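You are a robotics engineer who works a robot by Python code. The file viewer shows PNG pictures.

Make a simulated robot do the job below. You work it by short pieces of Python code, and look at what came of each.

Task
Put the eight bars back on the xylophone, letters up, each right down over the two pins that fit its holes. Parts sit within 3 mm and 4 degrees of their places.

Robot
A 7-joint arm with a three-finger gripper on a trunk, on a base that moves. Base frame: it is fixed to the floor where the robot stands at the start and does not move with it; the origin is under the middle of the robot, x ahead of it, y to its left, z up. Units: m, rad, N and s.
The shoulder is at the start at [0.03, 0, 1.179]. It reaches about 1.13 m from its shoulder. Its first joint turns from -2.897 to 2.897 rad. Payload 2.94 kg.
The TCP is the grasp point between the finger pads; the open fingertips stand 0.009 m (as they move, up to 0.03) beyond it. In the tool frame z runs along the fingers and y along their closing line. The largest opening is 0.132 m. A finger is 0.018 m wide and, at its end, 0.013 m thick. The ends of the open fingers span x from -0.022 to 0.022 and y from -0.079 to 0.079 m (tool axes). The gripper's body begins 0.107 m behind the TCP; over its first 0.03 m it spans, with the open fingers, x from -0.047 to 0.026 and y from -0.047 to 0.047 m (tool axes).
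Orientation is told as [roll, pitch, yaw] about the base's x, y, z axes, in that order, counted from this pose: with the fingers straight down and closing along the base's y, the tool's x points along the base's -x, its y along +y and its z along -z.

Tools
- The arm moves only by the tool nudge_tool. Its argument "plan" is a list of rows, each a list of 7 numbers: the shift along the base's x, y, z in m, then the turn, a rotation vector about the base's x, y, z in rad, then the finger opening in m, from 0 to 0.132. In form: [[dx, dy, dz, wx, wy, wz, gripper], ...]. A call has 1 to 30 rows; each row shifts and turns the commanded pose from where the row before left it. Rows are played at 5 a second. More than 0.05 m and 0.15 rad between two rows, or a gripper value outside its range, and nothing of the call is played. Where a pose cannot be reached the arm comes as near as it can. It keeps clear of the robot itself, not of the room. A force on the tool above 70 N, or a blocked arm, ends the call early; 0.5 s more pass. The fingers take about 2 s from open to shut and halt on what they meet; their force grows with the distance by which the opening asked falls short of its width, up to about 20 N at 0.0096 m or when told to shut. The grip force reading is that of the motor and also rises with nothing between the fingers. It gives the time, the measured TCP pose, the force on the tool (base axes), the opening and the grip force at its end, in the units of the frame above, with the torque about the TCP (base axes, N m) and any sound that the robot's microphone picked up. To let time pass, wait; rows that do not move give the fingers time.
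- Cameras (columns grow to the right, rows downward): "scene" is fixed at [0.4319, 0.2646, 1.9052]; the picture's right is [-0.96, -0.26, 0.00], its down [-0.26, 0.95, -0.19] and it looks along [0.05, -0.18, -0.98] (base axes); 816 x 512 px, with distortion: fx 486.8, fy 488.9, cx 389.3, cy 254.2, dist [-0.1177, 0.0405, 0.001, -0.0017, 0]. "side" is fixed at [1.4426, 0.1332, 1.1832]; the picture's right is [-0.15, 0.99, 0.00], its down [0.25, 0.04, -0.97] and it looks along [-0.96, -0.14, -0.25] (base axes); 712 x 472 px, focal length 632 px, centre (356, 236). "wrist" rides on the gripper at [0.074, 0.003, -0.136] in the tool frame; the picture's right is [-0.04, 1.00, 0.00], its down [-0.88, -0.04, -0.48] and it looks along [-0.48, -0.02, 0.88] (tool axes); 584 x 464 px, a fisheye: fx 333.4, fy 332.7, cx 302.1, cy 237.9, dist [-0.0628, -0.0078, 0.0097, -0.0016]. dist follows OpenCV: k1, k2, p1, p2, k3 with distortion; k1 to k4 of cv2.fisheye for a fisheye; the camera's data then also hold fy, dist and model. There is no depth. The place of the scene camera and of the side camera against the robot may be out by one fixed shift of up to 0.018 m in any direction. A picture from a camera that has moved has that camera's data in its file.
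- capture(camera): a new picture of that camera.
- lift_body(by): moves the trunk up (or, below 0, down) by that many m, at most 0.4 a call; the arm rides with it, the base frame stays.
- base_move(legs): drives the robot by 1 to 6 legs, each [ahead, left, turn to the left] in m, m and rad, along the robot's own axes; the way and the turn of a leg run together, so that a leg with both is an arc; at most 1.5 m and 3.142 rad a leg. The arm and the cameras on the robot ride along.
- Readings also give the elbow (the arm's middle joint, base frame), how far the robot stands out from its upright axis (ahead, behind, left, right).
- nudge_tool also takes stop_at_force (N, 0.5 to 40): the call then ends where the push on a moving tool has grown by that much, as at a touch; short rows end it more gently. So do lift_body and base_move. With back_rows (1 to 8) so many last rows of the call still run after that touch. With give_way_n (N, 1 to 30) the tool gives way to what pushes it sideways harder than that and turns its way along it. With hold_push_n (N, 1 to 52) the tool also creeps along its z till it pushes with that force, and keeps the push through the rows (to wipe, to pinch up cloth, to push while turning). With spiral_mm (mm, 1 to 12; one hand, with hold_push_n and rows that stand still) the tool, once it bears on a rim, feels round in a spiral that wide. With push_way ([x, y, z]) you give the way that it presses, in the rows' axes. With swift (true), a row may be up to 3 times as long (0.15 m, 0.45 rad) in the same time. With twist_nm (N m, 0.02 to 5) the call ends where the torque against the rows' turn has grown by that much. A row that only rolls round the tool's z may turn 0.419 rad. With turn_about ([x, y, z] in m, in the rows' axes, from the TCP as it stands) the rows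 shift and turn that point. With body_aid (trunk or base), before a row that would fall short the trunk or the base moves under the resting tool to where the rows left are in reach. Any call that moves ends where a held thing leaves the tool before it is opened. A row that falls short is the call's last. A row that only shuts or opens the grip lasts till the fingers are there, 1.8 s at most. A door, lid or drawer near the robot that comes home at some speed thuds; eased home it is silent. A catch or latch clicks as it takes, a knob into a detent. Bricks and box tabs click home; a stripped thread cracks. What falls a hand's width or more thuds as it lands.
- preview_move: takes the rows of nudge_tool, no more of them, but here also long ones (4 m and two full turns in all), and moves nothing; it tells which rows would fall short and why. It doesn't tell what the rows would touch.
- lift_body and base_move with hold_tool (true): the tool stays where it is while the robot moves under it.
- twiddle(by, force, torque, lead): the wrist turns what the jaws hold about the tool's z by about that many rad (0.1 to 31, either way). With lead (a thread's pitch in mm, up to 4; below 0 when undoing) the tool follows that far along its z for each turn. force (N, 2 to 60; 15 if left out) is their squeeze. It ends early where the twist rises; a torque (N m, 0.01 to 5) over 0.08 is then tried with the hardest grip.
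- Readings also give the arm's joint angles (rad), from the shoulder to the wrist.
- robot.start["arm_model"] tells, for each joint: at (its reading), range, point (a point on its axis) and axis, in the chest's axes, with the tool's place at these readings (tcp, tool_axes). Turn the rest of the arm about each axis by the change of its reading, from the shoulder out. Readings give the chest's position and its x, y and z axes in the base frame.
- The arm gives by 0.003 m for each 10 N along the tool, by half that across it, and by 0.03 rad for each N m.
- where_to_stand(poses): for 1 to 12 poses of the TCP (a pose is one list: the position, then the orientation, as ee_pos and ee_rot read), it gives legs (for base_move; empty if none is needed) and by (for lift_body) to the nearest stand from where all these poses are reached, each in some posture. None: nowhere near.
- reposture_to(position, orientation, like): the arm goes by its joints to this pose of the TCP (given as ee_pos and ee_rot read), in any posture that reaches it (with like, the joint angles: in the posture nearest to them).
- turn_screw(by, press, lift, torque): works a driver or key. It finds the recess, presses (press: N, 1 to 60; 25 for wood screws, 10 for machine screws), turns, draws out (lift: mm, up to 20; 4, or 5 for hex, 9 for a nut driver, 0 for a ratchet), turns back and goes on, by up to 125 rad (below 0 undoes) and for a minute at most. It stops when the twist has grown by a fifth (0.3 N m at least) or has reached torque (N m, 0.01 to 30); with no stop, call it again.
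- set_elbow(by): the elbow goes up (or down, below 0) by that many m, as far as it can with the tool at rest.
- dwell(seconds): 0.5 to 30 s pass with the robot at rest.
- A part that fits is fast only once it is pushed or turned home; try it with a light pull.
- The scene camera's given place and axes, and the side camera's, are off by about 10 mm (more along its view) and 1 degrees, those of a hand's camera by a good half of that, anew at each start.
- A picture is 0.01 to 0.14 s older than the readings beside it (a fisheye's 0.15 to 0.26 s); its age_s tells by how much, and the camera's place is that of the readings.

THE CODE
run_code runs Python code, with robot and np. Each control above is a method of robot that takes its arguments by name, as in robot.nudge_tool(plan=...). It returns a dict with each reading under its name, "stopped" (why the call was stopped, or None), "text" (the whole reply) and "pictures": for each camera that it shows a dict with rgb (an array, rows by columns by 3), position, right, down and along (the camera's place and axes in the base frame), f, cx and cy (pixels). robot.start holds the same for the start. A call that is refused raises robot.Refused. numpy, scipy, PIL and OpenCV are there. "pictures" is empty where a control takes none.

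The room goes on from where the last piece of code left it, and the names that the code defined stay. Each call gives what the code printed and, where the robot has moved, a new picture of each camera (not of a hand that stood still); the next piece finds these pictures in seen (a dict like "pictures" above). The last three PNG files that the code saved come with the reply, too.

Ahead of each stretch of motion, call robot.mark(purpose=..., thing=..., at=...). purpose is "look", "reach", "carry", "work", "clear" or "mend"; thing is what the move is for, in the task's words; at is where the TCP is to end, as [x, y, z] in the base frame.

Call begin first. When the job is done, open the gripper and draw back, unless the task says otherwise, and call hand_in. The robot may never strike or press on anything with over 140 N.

Request:
begin()

```text
The code runs in /workdir/runs/start0.
time_s: 0.0
ee_pos: [0.4229, -0.2633, 1.1072]
ee_rot: [0.0, 0.002, 0.0]
ft_force: [0.3, 1.0, -0.4]
wrist_torque: [0.04, 0.01, -0.01]
gripper_width: 0.1319
grip_force: 0.2
joint angles: [0.595, -0.012, 0.382, 1.855, 0.002, 0.913, -0.595]
elbow: [0.1268, -0.0679, 1.5958]
trunk travel left (down, up): [-0.242, 0.298]
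robot x, y, heading: [-0.0005, 0.0026, -0.002]
stands out: [0.488, 0.27, 0.271, 0.352]
chest position: [0.0041, -0.0001, 1.1779]
chest axes: [[1.0, 0.0, -0.003], [0.0, 1.0, 0.0007], [0.003, -0.0007, 1.0]]
at 0 s; pictures: scene, wrist, side
```

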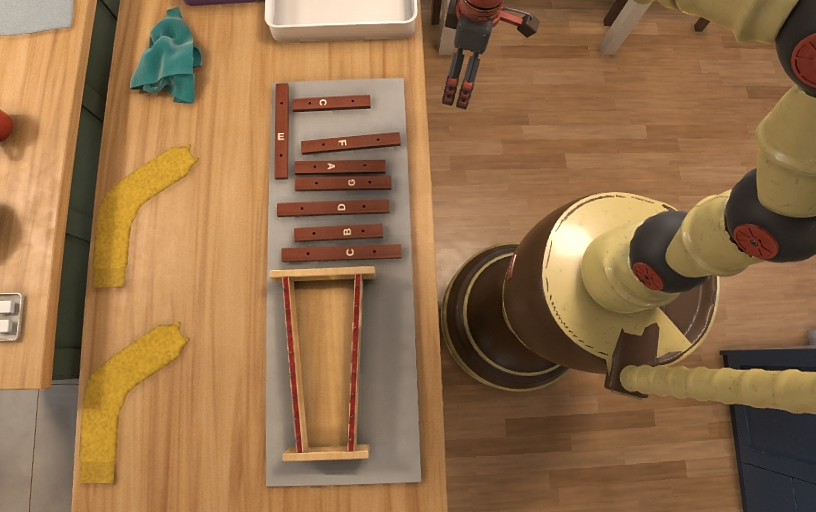

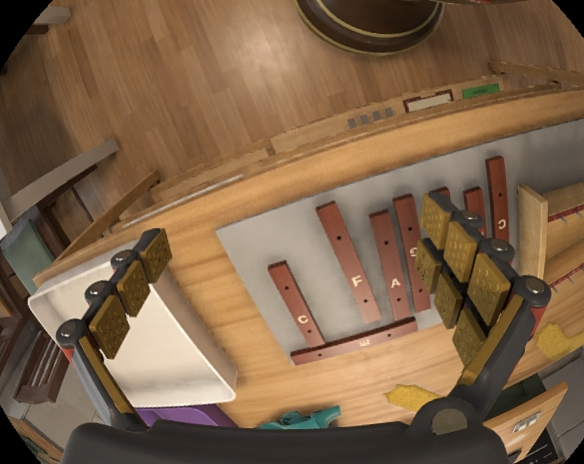

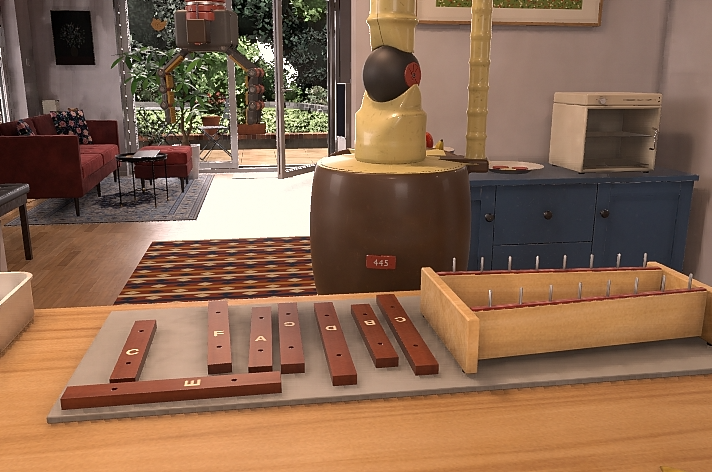

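```python
import cv2, json
from PIL import Image
S=robot.start
print(S.keys())
for k,v in S.items():
    if k not in('pictures','text'): print(k,v)
for c,p in S['pictures'].items():
    print(c,{k:(v if k!='rgb' else v.shape) for k,v in p.items()})
def crop(p,x0,y0,x1,y1,s,name):
    im=p['rgb'] if isinstance(p,dict) else p
    im=np.asarray(im,dtype=np.uint8)
    c=cv2.resize(im[y0:y1,x0:x1],None,fx=s,fy=s,interpolation=cv2.INTER_CUBIC)
    Image.fromarray(c).save(name)
P0=S['pictures']
crop(P0['scene'],255,65,435,285,5,'a.png')
crop(P0['scene'],255,255,435,475,5,'b.png')
crop(P0['side'],400,230,712,400,4,'c.png')
```

```text
dict_keys(['stopped', 'text', 'time_s', 'ee_pos', 'ee_rot', 'ft_force', 'wrist_torque', 'gripper_width', 'grip_force', 'joint angles', 'elbow', 'trunk travel left (down, up)', 'robot x, y, heading', 'stands out', 'chest position', 'chest axes', 'pictures', 'arm_model'])
stopped None
time_s 0.0
ee_pos [0.4229, -0.2633, 1.1072]
ee_rot [0.0, 0.002, 0.0]
ft_force [0.3, 1.0, -0.4]
wrist_torque [0.04, 0.01, -0.01]
gripper_width 0.1319
grip_force 0.2
joint angles [0.595, -0.012, 0.382, 1.855, 0.002, 0.913, -0.595]
elbow [0.1268, -0.0679, 1.5958]
trunk travel left (down, up) [-0.242, 0.298]
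robot x, y, heading [-0.0005, 0.0026, -0.002]
stands out [0.488, 0.27, 0.271, 0.352]
chest position [0.0041, -0.0001, 1.1779]
chest axes [[1.0, 0.0, -0.003], [0.0, 1.0, 0.0007], [0.003, -0.0007, 1.0]]
arm_model {'at': [0.59463, -0.01187, 0.38258, 1.85546, 0.0014, 0.91351, -0.59551], 'range': [[-2.86234, 2.86234], [-1.46608, 2.05949], [-0.45379, 1.65806], [0.03491, 2.56563], [-2.86234, 2.86234], [-2.00713, 2.00713], [-3.00197, 3.00197]], 'point': [[0.027, 0.0007, -0.1768], [0.0264, 0.0009, 0.0012], [0.0236, 0.0025, 0.2247], [0.1222, -0.0644, 0.4184], [0.2301, -0.1374, 0.3712], [0.4149, -0.2622, 0.2008], [0.4153, -0.2622, 0.1308]], 'axis': [[0.003, -0.0007, -1.0], [0.5603, 0.8283, 0.0011], [0.5603, 0.8283, 0.0011], [0.5603, 0.8283, 0.0011], [0.6585, -0.4446, -0.6073], [0.561, 0.8278, 0.0022], [0.0051, -0.0008, -1.0]], 'slides': [False, False, False, False, False, False, False], 'tcp': [0.4163, -0.2624, -0.0672], 'tool_axes': [[-1.0, 0.0, -0.0051], [0.0, 1.0, -0.0008], [0.0051, -0.0008, -1.0]]}
scene {'position': array([0.4319, 0.2646, 1.9052]), 'right': array([-0.9646, -0.2636,  0.    ]), 'down': array([-0.259 ,  0.9479, -0.1855]), 'along': array([ 0.0489, -0.179 , -0.9826]), 'f': 486.8, 'cx': 389.3, 'cy': 254.2, 'fy': 488.9, 'dist': array([-0.1177,  0.0405,  0.001 , -0.0017,  0.    ]), 'model': 'radial', 'age_s': 0.07, 'rgb': (512, 816, 3)}
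wrist {'position': array([ 0.3495, -0.2607,  1.2434]), 'right': array([0.0448, 0.999 , 0.0012]), 'down': array([ 0.8788, -0.0399,  0.4754]), 'along': array([ 0.475 , -0.0202, -0.8798]), 'f': 333.4, 'cx': 302.1, 'cy': 237.9, 'fy': 332.7, 'dist': array([-0.0628, -0.0078,  0.0097, -0.0016]), 'model': 'fisheye', 'age_s': 0.221, 'rgb': (464, 584, 3)}
side {'position': array([1.4426, 0.1332, 1.1832]), 'right': array([-0.1485,  0.9889,  0.    ]), 'down': array([ 0.2454,  0.0368, -0.9687]), 'along': array([-0.958 , -0.1438, -0.2482]), 'f': 632.1, 'cx': 356.0, 'cy': 236.0, 'age_s': 0.075, 'rgb': (472, 712, 3)}
at 0 s; pictures: a.png, b.png, c.png
```

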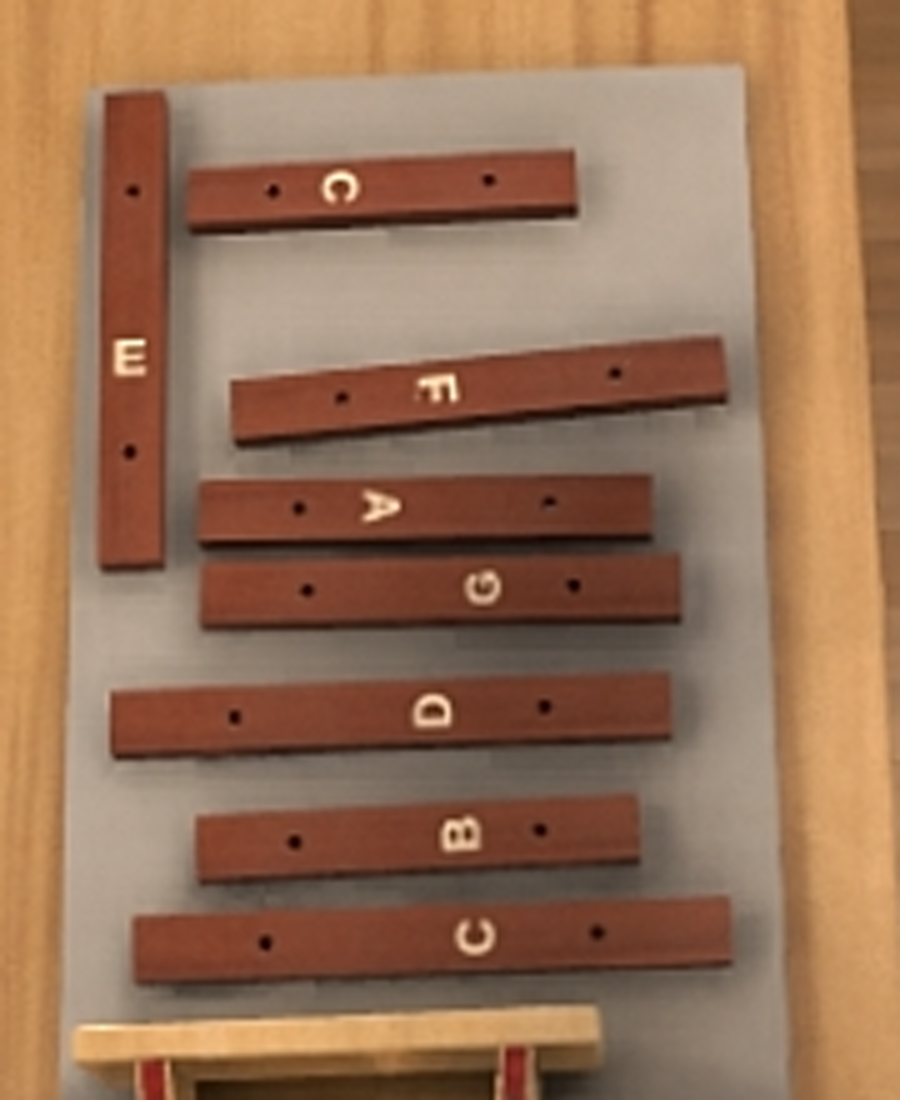

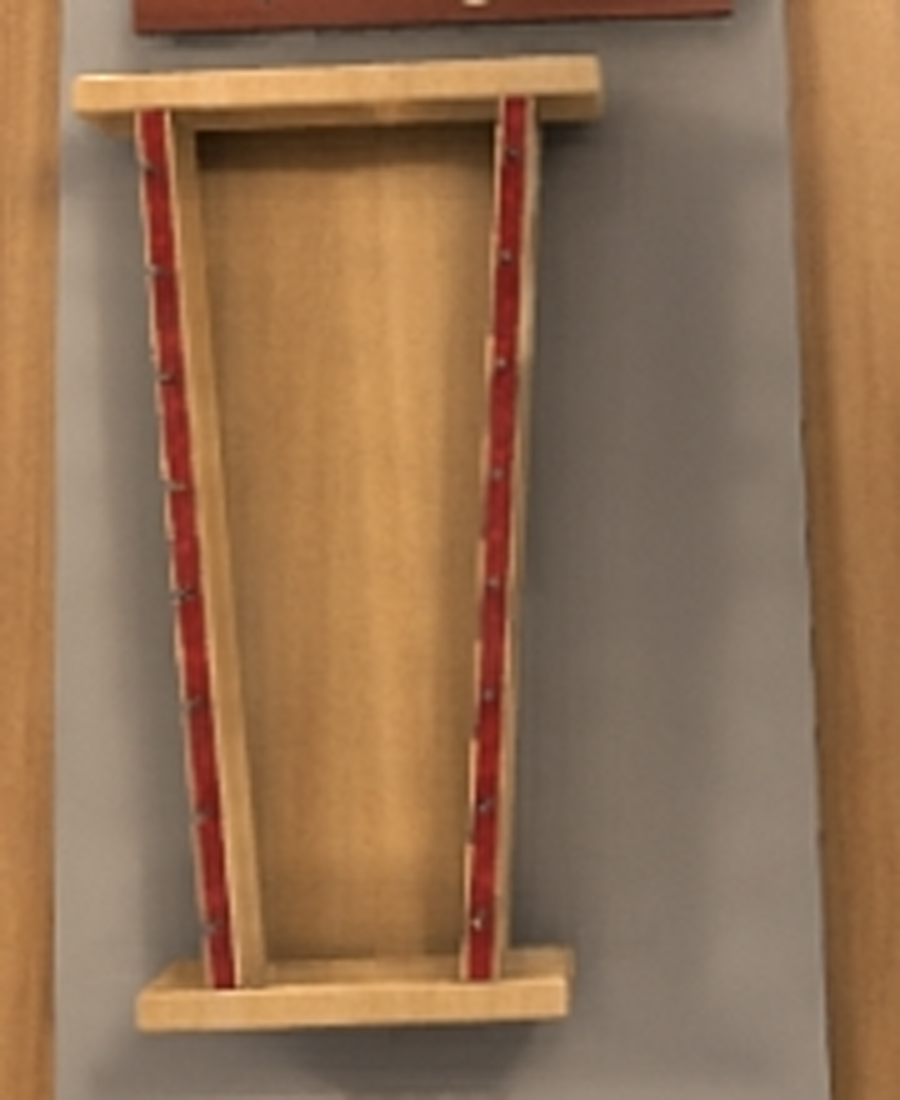

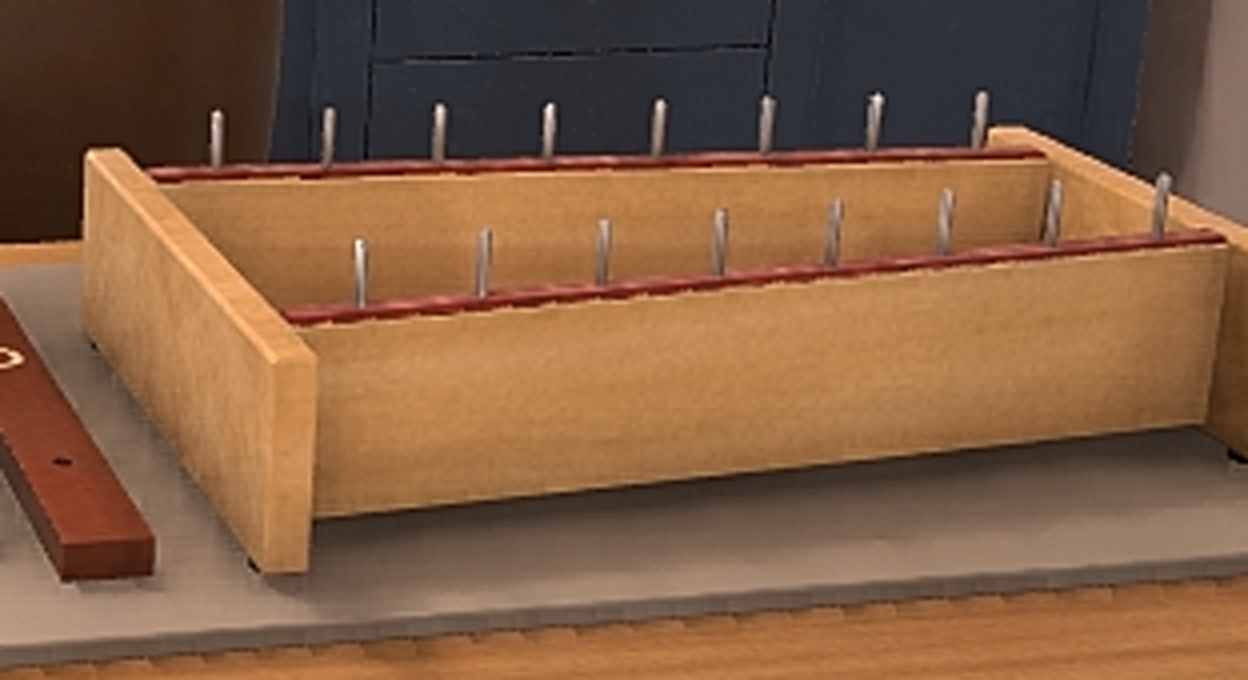

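```python
crop(P0['side'],40,280,460,430,3,'a.png')
crop(P0['wrist'],250,140,584,380,4,'b.png')
crop(P0['side'],130,0,300,150,6,'c.png')
print(S['text'])
```

```text
time_s: 0.0
ee_pos: [0.4229, -0.2633, 1.1072]
ee_rot: [0.0, 0.002, 0.0]
ft_force: [0.3, 1.0, -0.4]
wrist_torque: [0.04, 0.01, -0.01]
gripper_width: 0.1319
grip_force: 0.2
joint angles: [0.595, -0.012, 0.382, 1.855, 0.002, 0.913, -0.595]
elbow: [0.1268, -0.0679, 1.5958]
trunk travel left (down, up): [-0.242, 0.298]
robot x, y, heading: [-0.0005, 0.0026, -0.002]
stands out: [0.488, 0.27, 0.271, 0.352]
chest position: [0.0041, -0.0001, 1.1779]
chest axes: [[1.0, 0.0, -0.003], [0.0, 1.0, 0.0007], [0.003, -0.0007, 1.0]]
at 0 s; pictures: a.png, b.png, c.png
```

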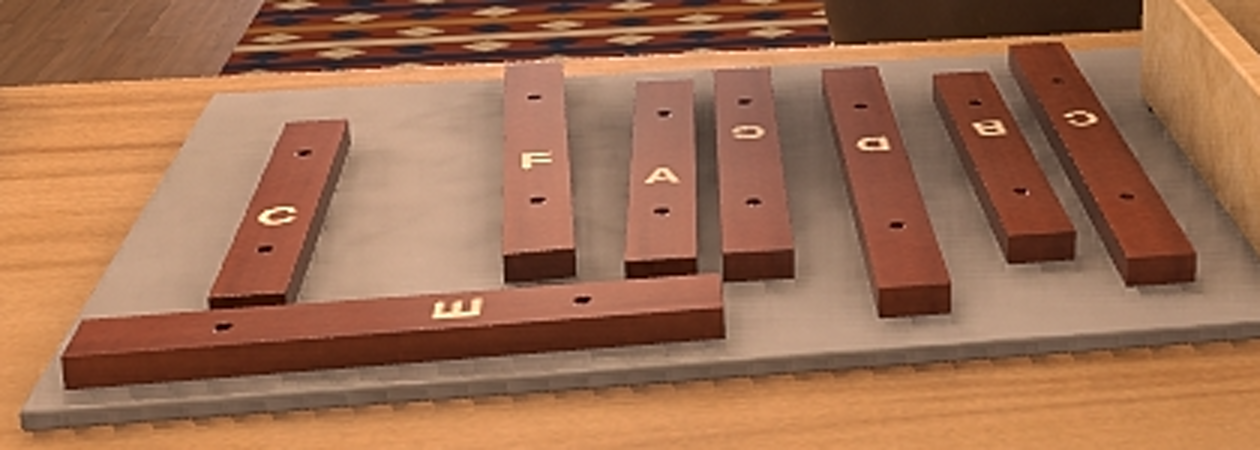

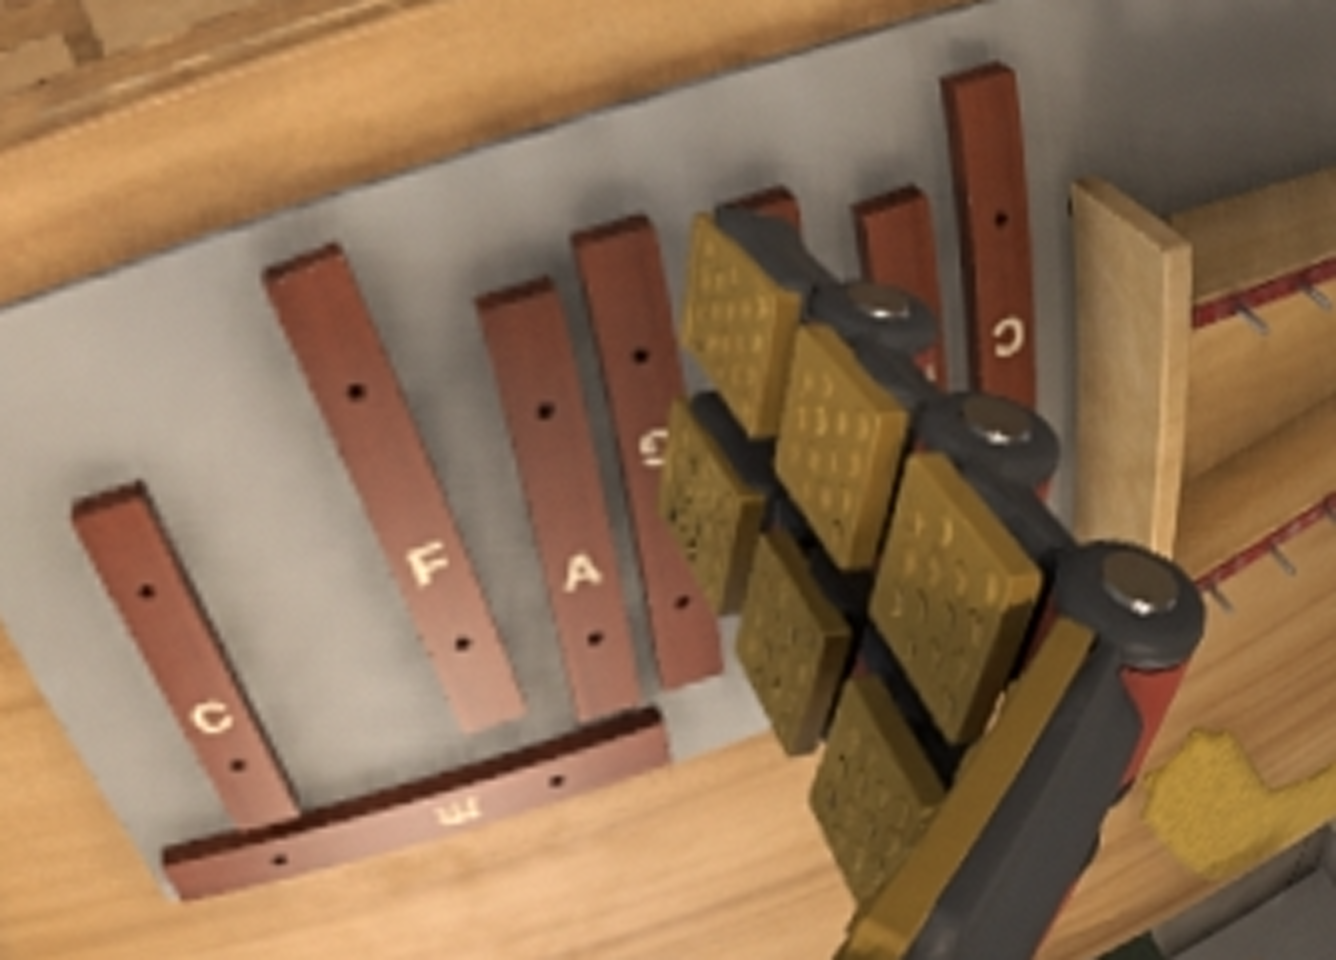

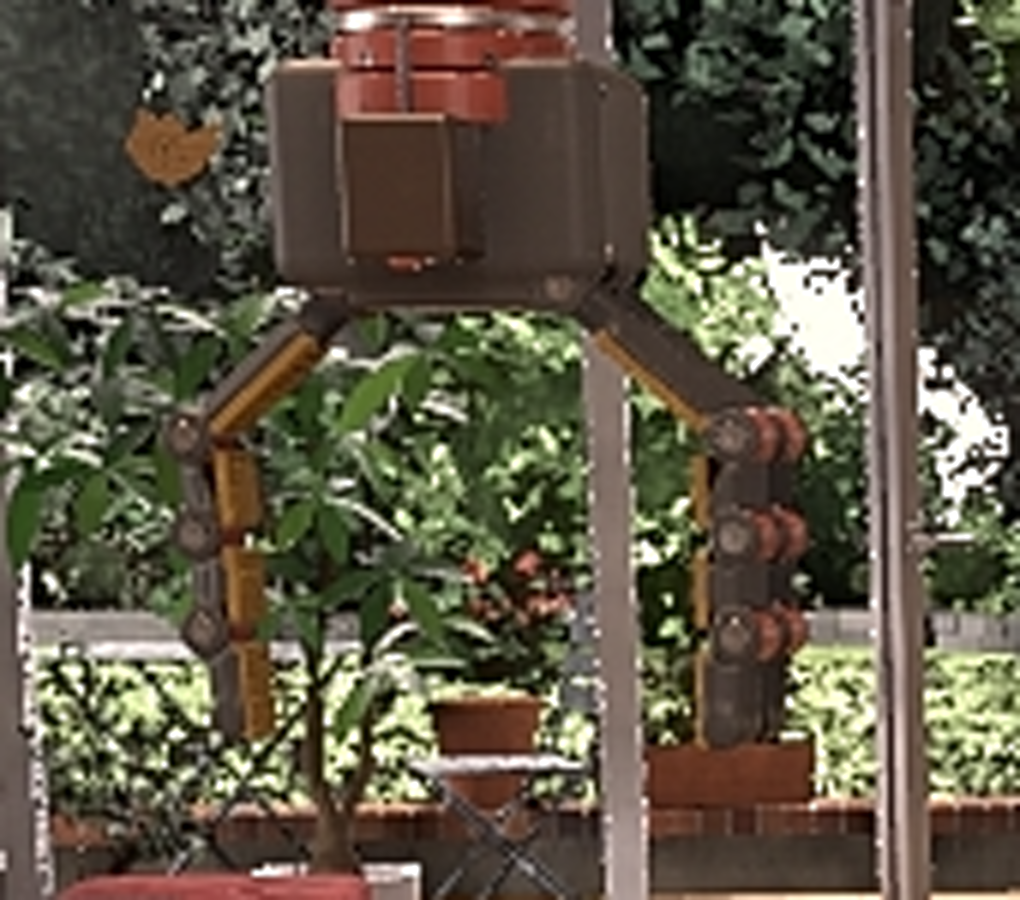

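```python
from scipy.spatial.transform import Rotation as Rot
from scipy.optimize import least_squares
def camR(p):
    R=np.array([p['right'],p['down'],p['along']],float).T
    u,s,vt=np.linalg.svd(R); return u@vt
def distort(p,X):  # X cam coords (n,3)
    X=np.atleast_2d(X); fx=p['f']; fy=p.get('fy',fx); m=p.get('model')
    if m=='fisheye':
        r=np.hypot(X[:,0],X[:,1]); th=np.arctan2(r,X[:,2]); k=p['dist']
        td=th*(1+k[0]*th**2+k[1]*th**4+k[2]*th**6+k[3]*th**8)
        s=td/np.maximum(r,1e-12); x=X[:,0]*s; y=X[:,1]*s
    else:
        x=X[:,0]/X[:,2]; y=X[:,1]/X[:,2]
        if m=='radial':
            k1,k2,p1,p2,k3=p['dist']; r2=x*x+y*y; g=1+k1*r2+k2*r2**2+k3*r2**3
            x,y=x*g+2*p1*x*y+p2*(r2+2*x*x), y*g+p1*(r2+2*y*y)+2*p2*x*y
    return np.stack([fx*x+p['cx'],fy*y+p['cy']],1)
def undist(p,uv):
    uv=np.atleast_2d(np.array(uv,float)); fx=p['f']; fy=p.get('fy',fx); m=p.get('model')
    K=np.array([[fx,0,p['cx']],[0,fy,p['cy']],[0,0,1]])
    if m=='fisheye':
        x=(uv[:,0]-p['cx'])/fx; y=(uv[:,1]-p['cy'])/fy; td=np.hypot(x,y); th=td.copy(); k=p['dist']
        for i in range(30): th=td/(1+k[0]*th**2+k[1]*th**4+k[2]*th**6+k[3]*th**8)
        s=np.sin(th)/np.maximum(td,1e-12); return np.stack([x*s,y*s,np.cos(th)],1)
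    if m=='radial':
        q=cv2.undistortPointsIter(uv.reshape(-1,1,2),K,np.array(p['dist']),None,None,(3,50,1e-10)).reshape(-1,2)
    else: q=np.stack([(uv[:,0]-p['cx'])/fx,(uv[:,1]-p['cy'])/fy],1)
    d=np.c_[q,np.ones(len(q))]; return d/np.linalg.norm(d,axis=1,keepdims=True)
def proj(p,X,pose=None):
    R,t=pose if pose is not None else (camR(p),np.array(p['position']))
    return distort(p,(np.atleast_2d(X)-t)@R)
def rays(p,uv,pose=None):
    R,t=pose if pose is not None else (camR(p),np.array(p['position']))
    return t,undist(p,uv)@R.T
def onz(p,uv,z,pose=None):
    t,d=rays(p,uv,pose); return t+d*((z-t[2])/d[:,2:3])
def tri(obs):
    A=np.zeros((3,3));b=np.zeros(3)
    for t,d in obs:
        d=np.ravel(d);M=np.eye(3)-np.outer(d,d);A+=M;b+=M@t
    X=np.linalg.solve(A,b)
    return X,[np.linalg.norm(np.cross(X-t,np.ravel(d))) for t,d in obs]
def darkc(p,uv,r=3,ry=None):
    im=np.asarray(p['rgb'])[...,0].astype(float); u,v=uv; ry=ry or r
    for it in range(4):
        x0,y0=int(round(u)),int(round(v)); R=int(np.ceil(max(r,ry)))+2
        yy,xx=np.mgrid[y0-R:y0+R+1,x0-R:x0+R+1]; w=im[y0-R:y0+R+1,x0-R:x0+R+1]
        d=np.hypot((xx-u)/r,(yy-v)/ry)
        bg=np.median(w[(d>1)&(d<1.5)])
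        k=np.clip(bg-w-0.12*(bg-w[d<=1].min()),0,None)*(d<=1)
        u,v=(k*xx).sum()/k.sum(),(k*yy).sum()/k.sum()
    return np.array([u,v])
def un(c,x0,y0,s): return np.array([(c[0]+.5)/s-.5+x0,(c[1]+.5)/s-.5+y0])
# index 0 = hole near the robot, 1 = far   (E: 0 = -y end)
sc={'c':[(489,180),(273,190)],'F':[(615,373),(342,398)],'A':[(549,502),(299,508)],'G':[(574,585),(307,590)],'D':[(545,707),(235,717)],'B':[(540,830),(295,842)],'C':[(597,932),(265,943)],'E':[(133,190),(129,452)]}
sd={'c':[(304,153),(265,248)],'F':[(534,97),(538,200)],'A':[(664,113),(661,211)],'G':[(744,101),(753,202)],'D':[(861,106),(897,225)],'B':[(975,103),(1020,190)],'C':[(1057,80),(1127,196)],'E':[(223,326),(582,299)]}
wr={'c':[(147,591),(237,765)],'F':[(356,391),(462,643)],'A':[(545,410),(595,638)],'G':[(640,355),(682,602)],'C':[(1000,218),None],'E':[(279,860),(557,780)]}
H0={}
for k in sc:
    for i in (0,1):
        o={'scene':darkc(P0['scene'],un(sc[k][i],255,65,5),2.6),'side':darkc(P0['side'],un(sd[k][i],40,280,3),4,2.4)}
        if k in wr and wr[k][i]: o['wrist']=darkc(P0['wrist'],un(wr[k][i],250,140,4),3.3)
        H0[k,i]=o
        X,e=tri([rays(P0[c],o[c]) for c in ('scene','side')])
        X3,e3=tri([rays(P0[c],o[c]) for c in o])
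        print(k,i,X.round(4),np.round(e,4),X3.round(4),np.round(e3,4))
```

```text
c 0 [ 0.6732 -0.2784  0.8331] [0.0079 0.0079] [ 0.6674 -0.2886  0.8256] [0.0147 0.0073 0.0115]
c 1 [ 0.7724 -0.2455  0.834 ] [0.0079 0.0079] [ 0.7671 -0.2559  0.8253] [0.0148 0.0081 0.0118]
F 0 [ 0.5867 -0.1986  0.8321] [0.0085 0.0085] [ 0.5815 -0.2074  0.8246] [0.0144 0.0079 0.0111]
F 1 [ 0.7079 -0.152   0.8335] [0.0081 0.0081] [ 0.7033 -0.1607  0.8247] [0.0142 0.0086 0.0116]
A 0 [ 0.5987 -0.1277  0.8328] [0.0081 0.0081] [ 0.5938 -0.1357  0.8243] [0.0138 0.0085 0.0113]
A 1 [ 0.7107 -0.0943  0.8338] [0.0085 0.0085] [ 0.7066 -0.1023  0.8244] [0.0143 0.0092 0.0119]
G 0 [ 0.5764 -0.092   0.8323] [0.0089 0.0089] [ 0.572  -0.0996  0.8237] [0.0142 0.0091 0.0113]
G 1 [ 0.6948 -0.0572  0.8336] [0.0089 0.0089] [ 0.691  -0.0646  0.824 ] [0.0144 0.0096 0.0119]
D 0 [ 0.5731 -0.033   0.8322] [0.0093 0.0093] [ 0.5731 -0.033   0.8322] [0.0093 0.0093]
D 1 [0.7086 0.0094 0.8337] [0.0093 0.0093] [0.7086 0.0094 0.8337] [0.0093 0.0093]
B 0 [0.5588 0.023  0.832 ] [0.0095 0.0095] [0.5588 0.023  0.832 ] [0.0095 0.0095]
B 1 [0.6643 0.0578 0.8333] [0.0096 0.0096] [0.6643 0.0578 0.8333] [0.0096 0.0096]
C 0 [0.5206 0.0613 0.8319] [0.0099 0.0099] [0.517  0.0559 0.8225] [0.0142 0.0104 0.0108]
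C 1 [0.663  0.1053 0.8335] [0.01 0.01] [0.663  0.1053 0.8335] [0.01 0.01]
E 0 [ 0.8384 -0.2278  0.8349] [0.0076 0.0076] [ 0.8336 -0.2382  0.8255] [0.0146 0.0083 0.012 ]
E 1 [ 0.7967 -0.1001  0.8347] [0.0085 0.0085] [ 0.7928 -0.1086  0.8248] [0.0146 0.0094 0.0123]
at 0 s; pictures: none, as the robot has not moved
```

```python
# average several still pictures against grain
def avgcap(cam,n=6):
    ps=[robot.capture(camera=cam) for i in range(n)]
    ps=[q['pictures'][cam] for q in ps]
    p=dict(ps[-1]); p['rgb']=np.mean([q['rgb'].astype(float) for q in ps],0)
    p['std']=np.std([q['rgb'].astype(float) for q in ps],0).mean()
    return p
r=robot.capture(camera='scene'); print(r['text']); print(r.keys())
A0={c:avgcap(c,4) for c in ('scene','side','wrist')}
print({c:A0[c]['std'] for c in A0})
crop(A0['scene'],275,270,375,365,10,'a.png')
crop(A0['scene'],275,365,375,460,10,'b.png')
crop(A0['scene'],425,0,545,120,8,'c.png')
```

```text
taken
dict_keys(['stopped', 'text', 'taken', 'pictures'])
{'scene': np.float64(0.6365892353103723), 'side': np.float64(0.6003972753647525), 'wrist': np.float64(2.7597666048924556)}
at 0 s; pictures: a.png, b.png, c.png
```

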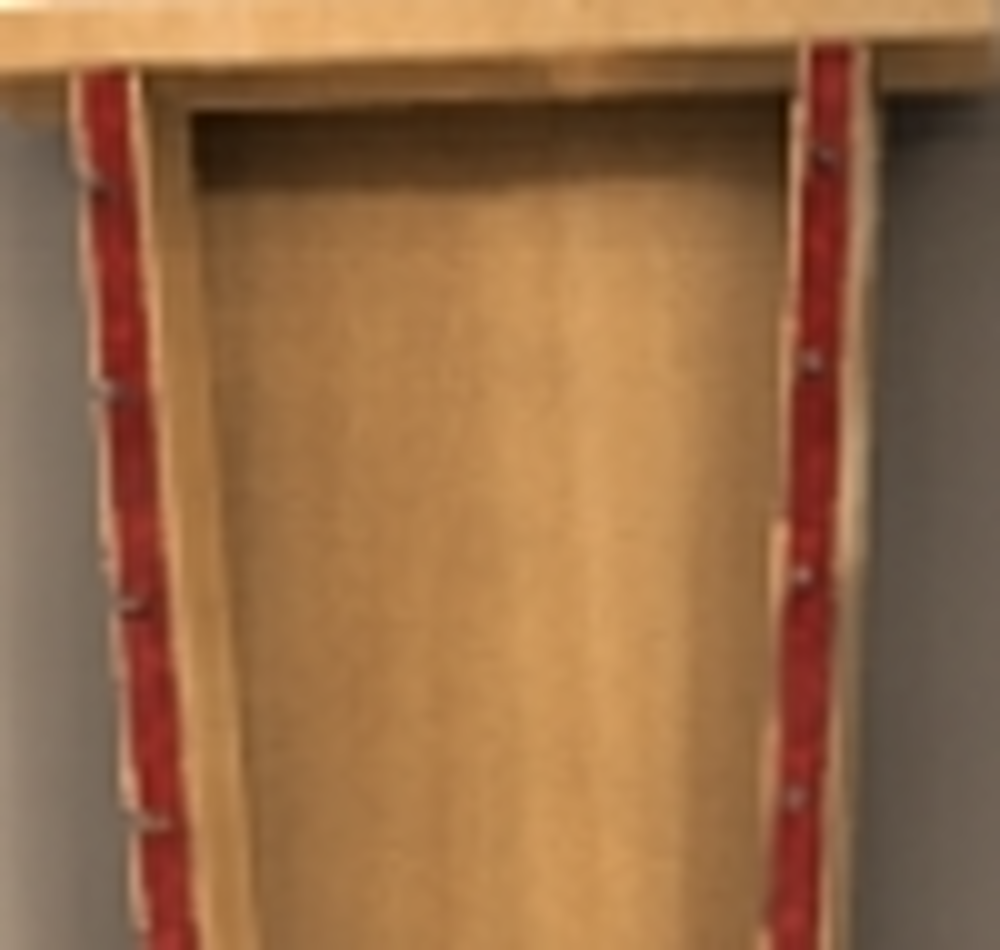

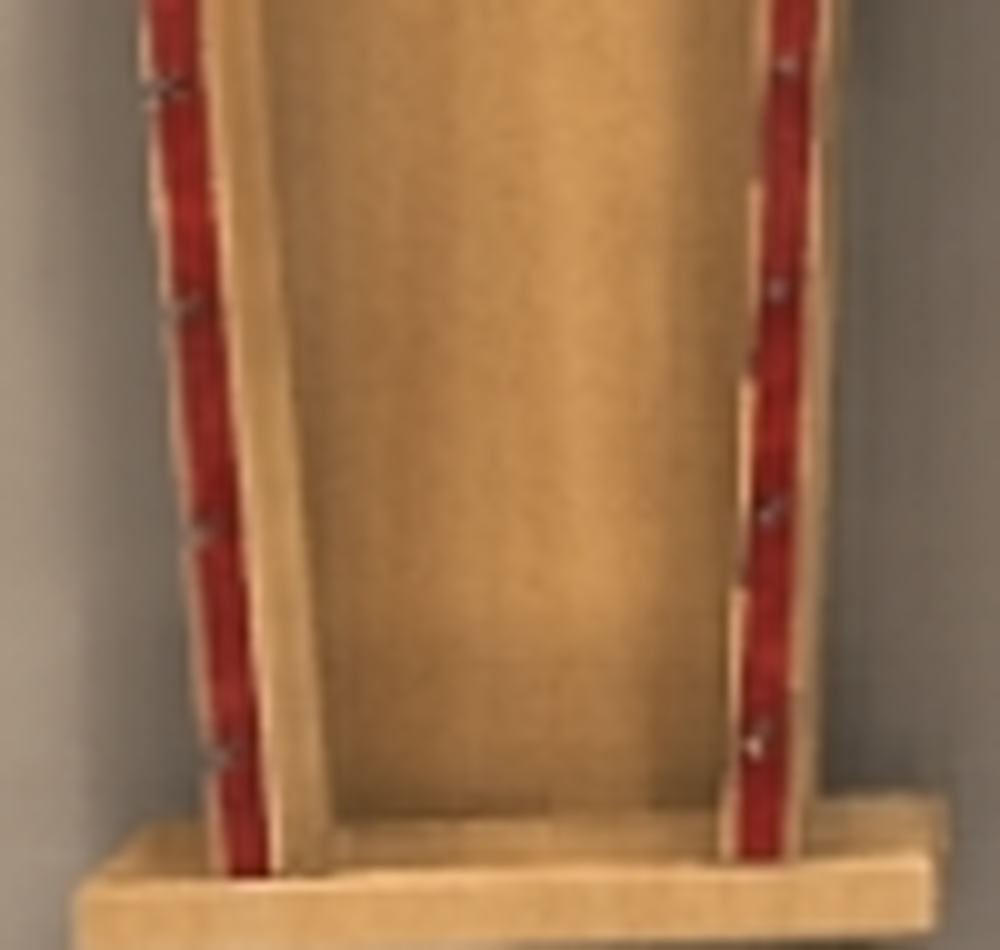

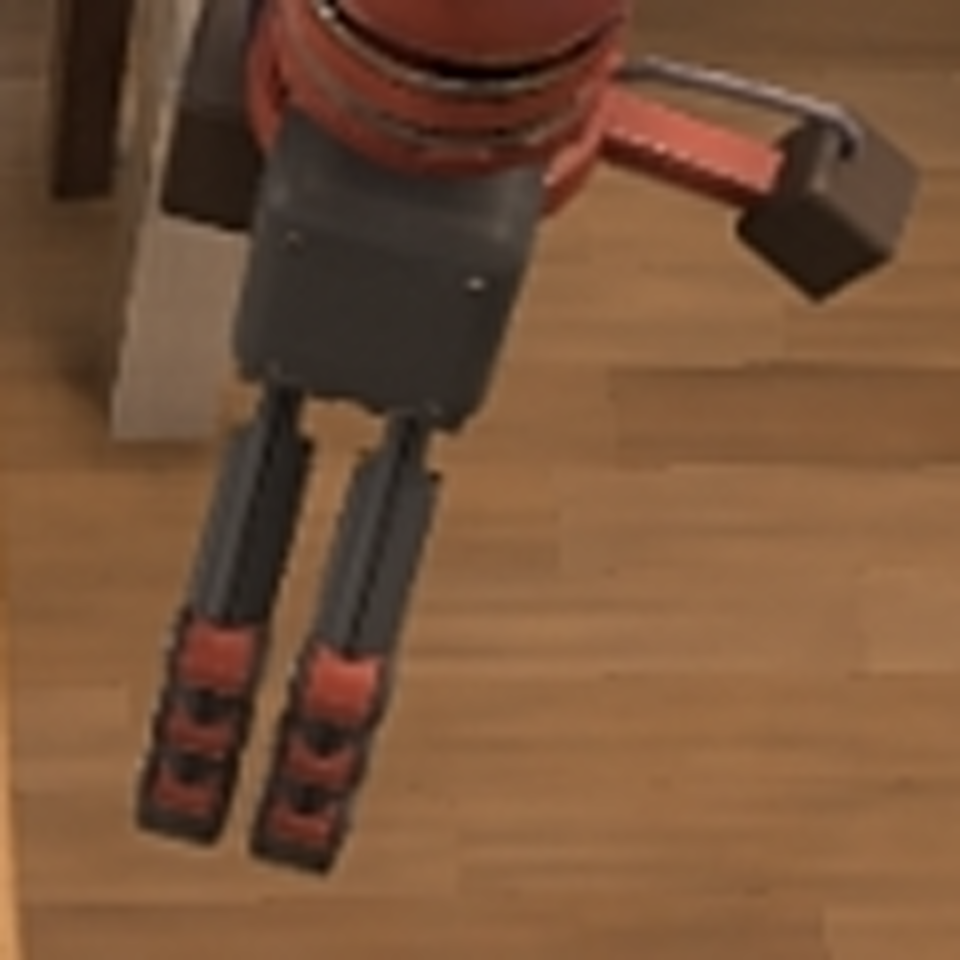

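```python
R0=np.diag([-1.,1,-1])
def toolR(rpy): return Rot.from_euler('xyz',rpy).as_matrix()@R0
Rt=toolR(S['ee_rot']); pt=np.array(S['ee_pos'])
Rm0=Rt.T@camR(P0['wrist']); tm0=Rt.T@(P0['wrist']['position']-pt)
print(Rm0.T.round(4),tm0)
tip_sd={0:[(217,110),(329,107),(440,103),(550,102),(660,99),(768,96),(877,93),(983,91)],1:[(361,239),(485,229),(604,219),(722,208),(837,199),(948,188),(1056,180),(1164,173)]}
base_sd={0:[(216,169),(328,166),(439,163),(548,160),(657,157),(765,154),(872,151),(978,149)],1:[(360,308),(483,297),(602,286),(719,276),(833,266),(944,256),(1052,246),(1158,237)]}
tip_sc={0:[un(c,275,270,10) for c in [(822,155),(812,361),(802,577),(793,797)]]+[un(c,275,365,10) for c in [(785,66),(776,291),(767,515),(755,745)]],
 1:[un(c,275,270,10) for c in [(88,180),(102,393),(122,608),(140,823)]]+[un(c,275,365,10) for c in [(153,95),(175,315),(198,537),(217,760)]]}
def dpose(p,v): return Rot.from_rotvec(v[:3]).as_matrix()@camR(p), np.array(p['position'])+v[3:]
def wpose(ee,rot,v):
    Rt=toolR(rot); return Rt@Rot.from_rotvec(v[:3]).as_matrix()@Rm0, np.array(ee)+Rt@(tm0+v[3:])
keys=list(H0); pk=[(s,j) for s in (0,1) for j in range(8)]
X0=np.array([tri([rays(P0[c],H0[k][c]) for c in H0[k]])[0][:2] for k in keys])
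Q0=np.array([tri([rays(P0['side'],un(tip_sd[s][j],400,230,4)),rays(P0['scene'],tip_sc[s][j])])[0] for s,j in pk])
def res(x):
    ps={'scene':dpose(P0['scene'],x[:6]),'side':dpose(P0['side'],x[6:12]),'wrist':wpose(S['ee_pos'],S['ee_rot'],x[12:18])}
    zb,zt,zf=x[18:21]; X=x[21:53].reshape(-1,2); Q=x[53:].reshape(-1,2); r=[]
    for k,xy in zip(keys,X):
        for c,uv in H0[k].items(): r+=list((proj(P0[c],[*xy,zb],ps[c])[0]-uv)/0.25)
    for (s,j),xy in zip(pk,Q):
        r+=list((proj(P0['side'],[*xy,zt],ps['side'])[0]-un(tip_sd[s][j],400,230,4))/0.4)
        r+=list((proj(P0['side'],[*xy,zf],ps['side'])[0]-un(base_sd[s][j],400,230,4))/0.5)
        r+=list((proj(P0['scene'],[*xy,zt],ps['scene'])[0]-tip_sc[s][j])/0.5)
    for o in (0,6): r+=list(x[o:o+3]/0.012)+list(x[o+3:o+6]/0.012)
    r+=list(x[12:15]/0.006)+list(x[15:18]/0.0035)
    return np.array(r)
x0=np.r_[np.zeros(18),0.825,Q0[:,2].mean(),Q0[:,2].mean()-.02,X0.ravel(),Q0[:,:2].ravel()]
sol=least_squares(res,x0,x_scale=1e-3); x=sol.x
print(sol.cost,len(sol.fun)); print(x[:18].reshape(3,6).round(4),x[18:21])
cov=np.linalg.inv(sol.jac.T@sol.jac); print(np.sqrt(np.diag(cov))[18:25])
X=x[21:53].reshape(8,2,2); Q=x[53:].reshape(2,8,2)
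for k,h in zip(sc,X): d=h[1]-h[0]; print(k,h.mean(0).round(4),np.linalg.norm(d).round(4),np.degrees(np.arctan2(d[1],d[0])).round(2))
for j in range(8): d=Q[1,j]-Q[0,j]; print(j,Q[:,j].mean(0).round(4),np.linalg.norm(d).round(4),np.degrees(np.arctan2(d[1],d[0])).round(2))
print(np.linalg.norm(np.diff(Q.mean(0),axis=0),axis=1))
xB0=x.copy()
def ortho(p,pose,c,yaw,z,w,h,res=0.0005):
    # picture right = local +x (along bar), up = local +y
    a=(np.arange(int(w/res))+.5)*res-w/2; b=h/2-(np.arange(int(h/res))+.5)*res
    A,B=np.meshgrid(a,b); cs,sn=np.cos(yaw),np.sin(yaw)
    W=np.stack([c[0]+A*cs-B*sn,c[1]+A*sn+B*cs,np.full_like(A,z)],-1).reshape(-1,3)
    uv=proj(p,W,pose).reshape(*A.shape,2).astype(np.float32)
    return np.clip(cv2.remap(np.asarray(p['rgb'],np.float32),uv[...,0],uv[...,1],cv2.INTER_CUBIC),0,255).astype(np.uint8)
Image.fromarray(ortho(A0['scene'],dpose(P0['scene'],x[:6]),[0.66,-0.1],np.radians(17),x[18],0.4,0.5)).save('a.png')
Image.fromarray(ortho(A0['wrist'],wpose(S['ee_pos'],S['ee_rot'],x[12:18]),[0.66,-0.1],np.radians(17),x[18],0.4,0.5)).save('b.png')
Image.fromarray(ortho(A0['side'],dpose(P0['side'],x[6:12]),[0.66,-0.1],np.radians(17),x[18],0.4,0.5)).save('c.png')
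```

```text
[[-0.0448  0.999  -0.0013]
 [-0.8779 -0.0399 -0.4772]
 [-0.4767 -0.0202  0.8788]] [ 0.07367225  0.0026     -0.13605293]
19.65409944496373 200
[[-0.0131  0.0004  0.0014 -0.0053 -0.0089 -0.0103]
 [ 0.0005  0.0028  0.0006  0.0107 -0.0018 -0.0087]
 [-0.0039 -0.0026 -0.0005  0.0005  0.0009 -0.0016]] [0.82193572 0.9092966  0.88579695]
[0.00549914 0.00492365 0.00507579 0.00401101 0.0038117  0.00452389
 0.00386892]
c [ 0.7172 -0.2804] 0.1051 18.23
F [ 0.6415 -0.1916] 0.1303 21.04
A [ 0.6487 -0.1264] 0.1175 16.46
G [ 0.6297 -0.0896] 0.1238 16.41
D [ 0.6353 -0.0259] 0.1426 17.45
B [0.6062 0.0269] 0.1115 18.37
C [0.5866 0.0703] 0.1497 17.29
E [ 0.8126 -0.1812] 0.1367 108.01
0 [0.5948 0.1643] 0.1508 17.67
1 [0.5819 0.2054] 0.1444 17.85
2 [0.5683 0.2464] 0.1377 17.81
3 [0.5551 0.2874] 0.1309 17.96
4 [0.5421 0.3285] 0.1252 17.89
5 [0.5284 0.3695] 0.1184 17.9
6 [0.5152 0.4104] 0.1117 17.68
7 [0.5025 0.4513] 0.1058 17.61
[0.0431084  0.04316287 0.04313119 0.04310575 0.04316538 0.04301873
 0.04277721]
at 0 s; pictures: a.png, b.png, c.png
```

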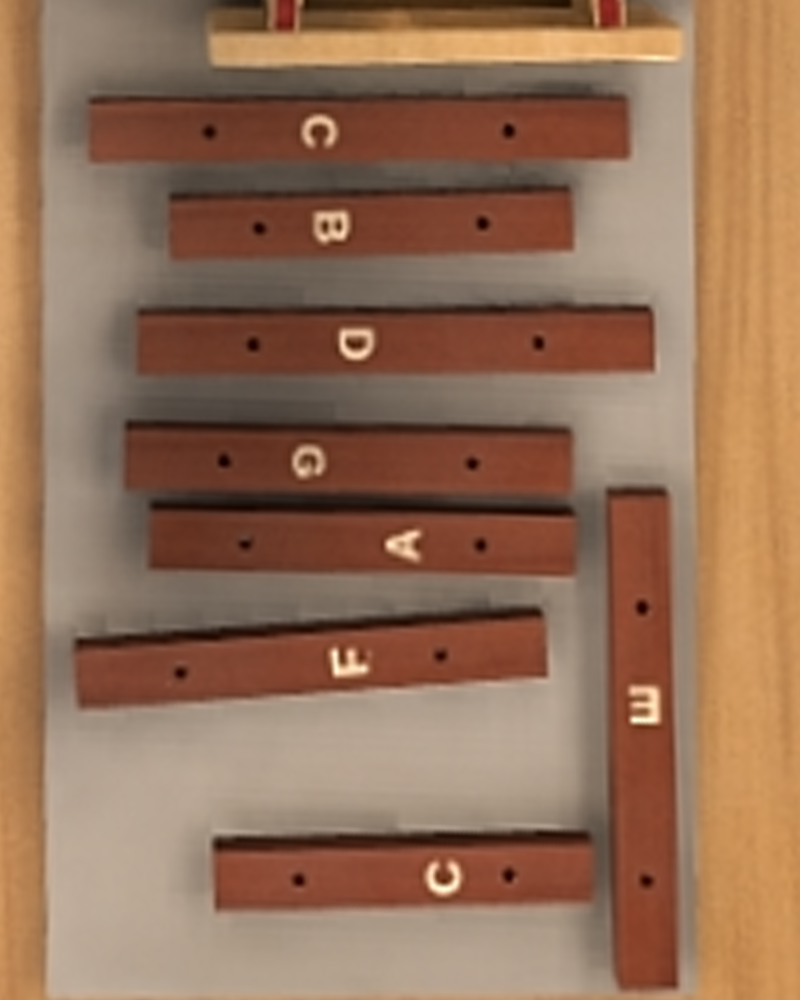

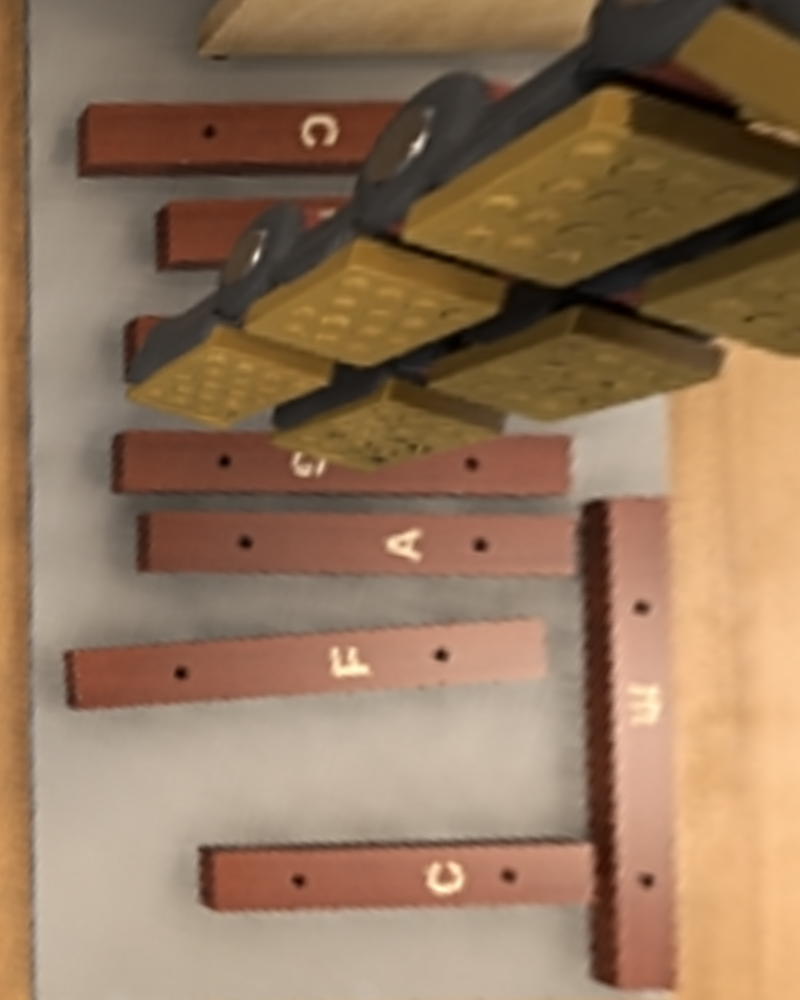

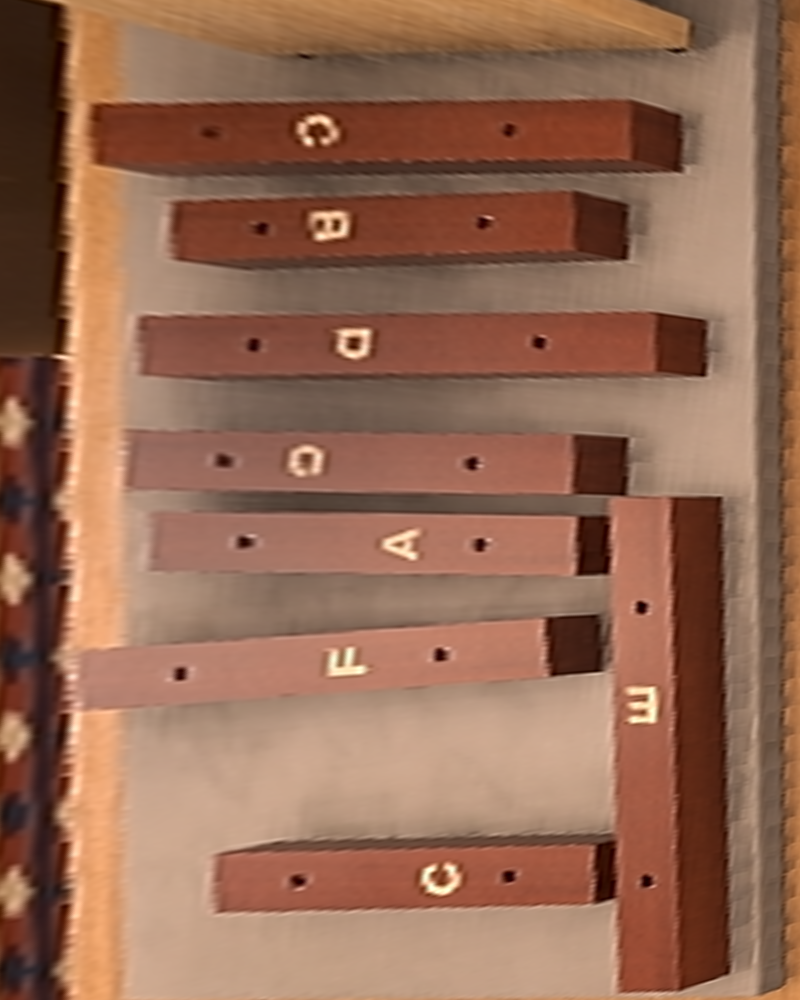

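```python
cur={'r':S}
LOG=[]
def state(): r=cur['r']; return np.array(r['ee_pos']),Rot.from_euler('xyz',r['ee_rot'])
def show(r):
    print({k:r[k] for k in ('stopped','time_s','ee_pos','ee_rot','ft_force','wrist_torque','gripper_width','grip_force') if k in r})
    ex={k:v for k,v in r.items() if k not in S and k!='pictures'}
    if ex: print(ex)
def mkpath(pts,rad=0.04):
    pts=[np.array(p,float) for p in pts]; out=[pts[0]]
    for i in range(1,len(pts)-1):
        a,b,c=pts[i-1],pts[i],pts[i+1]; la,lc=np.linalg.norm(a-b),np.linalg.norm(c-b)
        rr=rad[i-1] if np.ndim(rad) else rad
        ra=min(rr,la*(0.95 if i==1 else .5)); rc=min(rr,lc*(0.95 if i==len(pts)-2 else .5))
        p0=b+(a-b)/la*ra; p2=b+(c-b)/lc*rc
        for t in np.linspace(0,1,15): out.append((1-t)**2*p0+2*t*(1-t)*b+t*t*p2)
    out.append(pts[-1]); out=np.array(out)
    s=np.r_[0,np.cumsum(np.linalg.norm(np.diff(out,axis=0),axis=1))]
    return out,s
def mkrows(way,rpy,g,step=0.04,rad=0.04,turn=(0,1),g0=None,gat=0,nmin=2,frm=None):
    p0,r0=frm or state()
    out,s=mkpath([p0]+list(way),rad); L=s[-1]
    w=((rpy if isinstance(rpy,Rot) else Rot.from_euler('xyz',rpy))*r0.inv()).as_rotvec() if rpy is not None else np.zeros(3)
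    for n in range(nmin,31):
        k=np.arange(n); v=np.minimum(1,np.minimum((k+.7)/3,(n-k-.3)/3)); f=np.r_[0,np.cumsum(v)]/v.sum()
        P=np.stack([np.interp(f*L,s,out[:,i]) for i in range(3)],1)
        a=np.clip((f-turn[0])/(turn[1]-turn[0]),0,1)
        dP=np.diff(P,axis=0); dW=np.diff(a)[:,None]*w
        if np.linalg.norm(dP,axis=1).max()<=step and np.linalg.norm(dW,axis=1).max()<=0.14: break
    G=np.where(f[:-1]*L>=gat,g,g if g0 is None else g0)
    return np.c_[dP,dW,G].tolist()
def run(rows,**kw):
    r=robot.nudge_tool(plan=rows,**kw); cur['r']=r; LOG.append((rows,{k:v for k,v in r.items() if k!='pictures'})); show(r); return r
def go(way,rpy,g,kw={},**k): return run(mkrows(way,rpy,g,**k),**kw)
V={0:dict(A0,ee=np.array(S['ee_pos']),rot=np.array(S['ee_rot']),g=S['gripper_width'])}
def snap(name):
    r=cur['r']; v={'wrist':avgcap('wrist',5),'side':avgcap('side',1),'scene':avgcap('scene',1),'ee':np.array(r['ee_pos']),'rot':np.array(r['ee_rot']),'g':r['gripper_width']}
    V[name]=v; return v
for tgt,yaw in [([0.7172,-0.2804,0.845],18),([0.5025,0.4513,0.92],18),([0.8126,-0.1812,0.845],-72),([0.8126,-0.1812,0.845],108)]:
    print(robot.preview_move(plan=[[*(np.array(tgt)-S['ee_pos']),0,0,np.radians(yaw),0.05]])['text'])
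tgt=[0.7172,-0.2804,0.915]
robot.mark(purpose='reach',thing='short C bar',at=[0.7172,-0.2804,0.845])
r=go([[0.70,-0.2795,0.98],tgt],[0,0,np.radians(18.2)],0.05,rad=0.06)
print(r['text'])
v=snap('c_above')
```

```text
every row is in reach
every row is in reach
every row is in reach
every row is in reach
{'stopped': None, 'time_s': 3.5, 'ee_pos': [0.7166, -0.2793, 0.9149], 'ee_rot': [0.004, 0.0, 0.317], 'ft_force': [0.4, 0.8, 0.8], 'wrist_torque': [-0.01, 0.02, -0.03], 'gripper_width': 0.0497, 'grip_force': 0.0}
{"joints allow a turn about the tool's z of": [3.665, -2.269]}
time_s: 3.5
ee_pos: [0.7166, -0.2793, 0.9149]
ee_rot: [0.004, 0.0, 0.317]
ft_force: [0.4, 0.8, 0.8]
wrist_torque: [-0.01, 0.02, -0.03]
gripper_width: 0.0497
grip_force: 0.0
joint angles: [0.389, 0.794, 0.305, 1.107, 0.003, 0.932, -0.707]
elbow: [0.3801, -0.1425, 1.4002]
joints allow a turn about the tool's z of: [3.665, -2.269]
trunk travel left (down, up): [-0.242, 0.298]
robot x, y, heading: [-0.0005, 0.0026, -0.002]
stands out: [0.779, 0.27, 0.27, 0.337]
chest position: [0.0073, -0.0019, 1.1774]
chest axes: [[1.0, 0.0, -0.0061], [0.0, 1.0, 0.0013], [0.0061, -0.0013, 1.0]]
at 3 s; pictures: scene, wrist, side
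```

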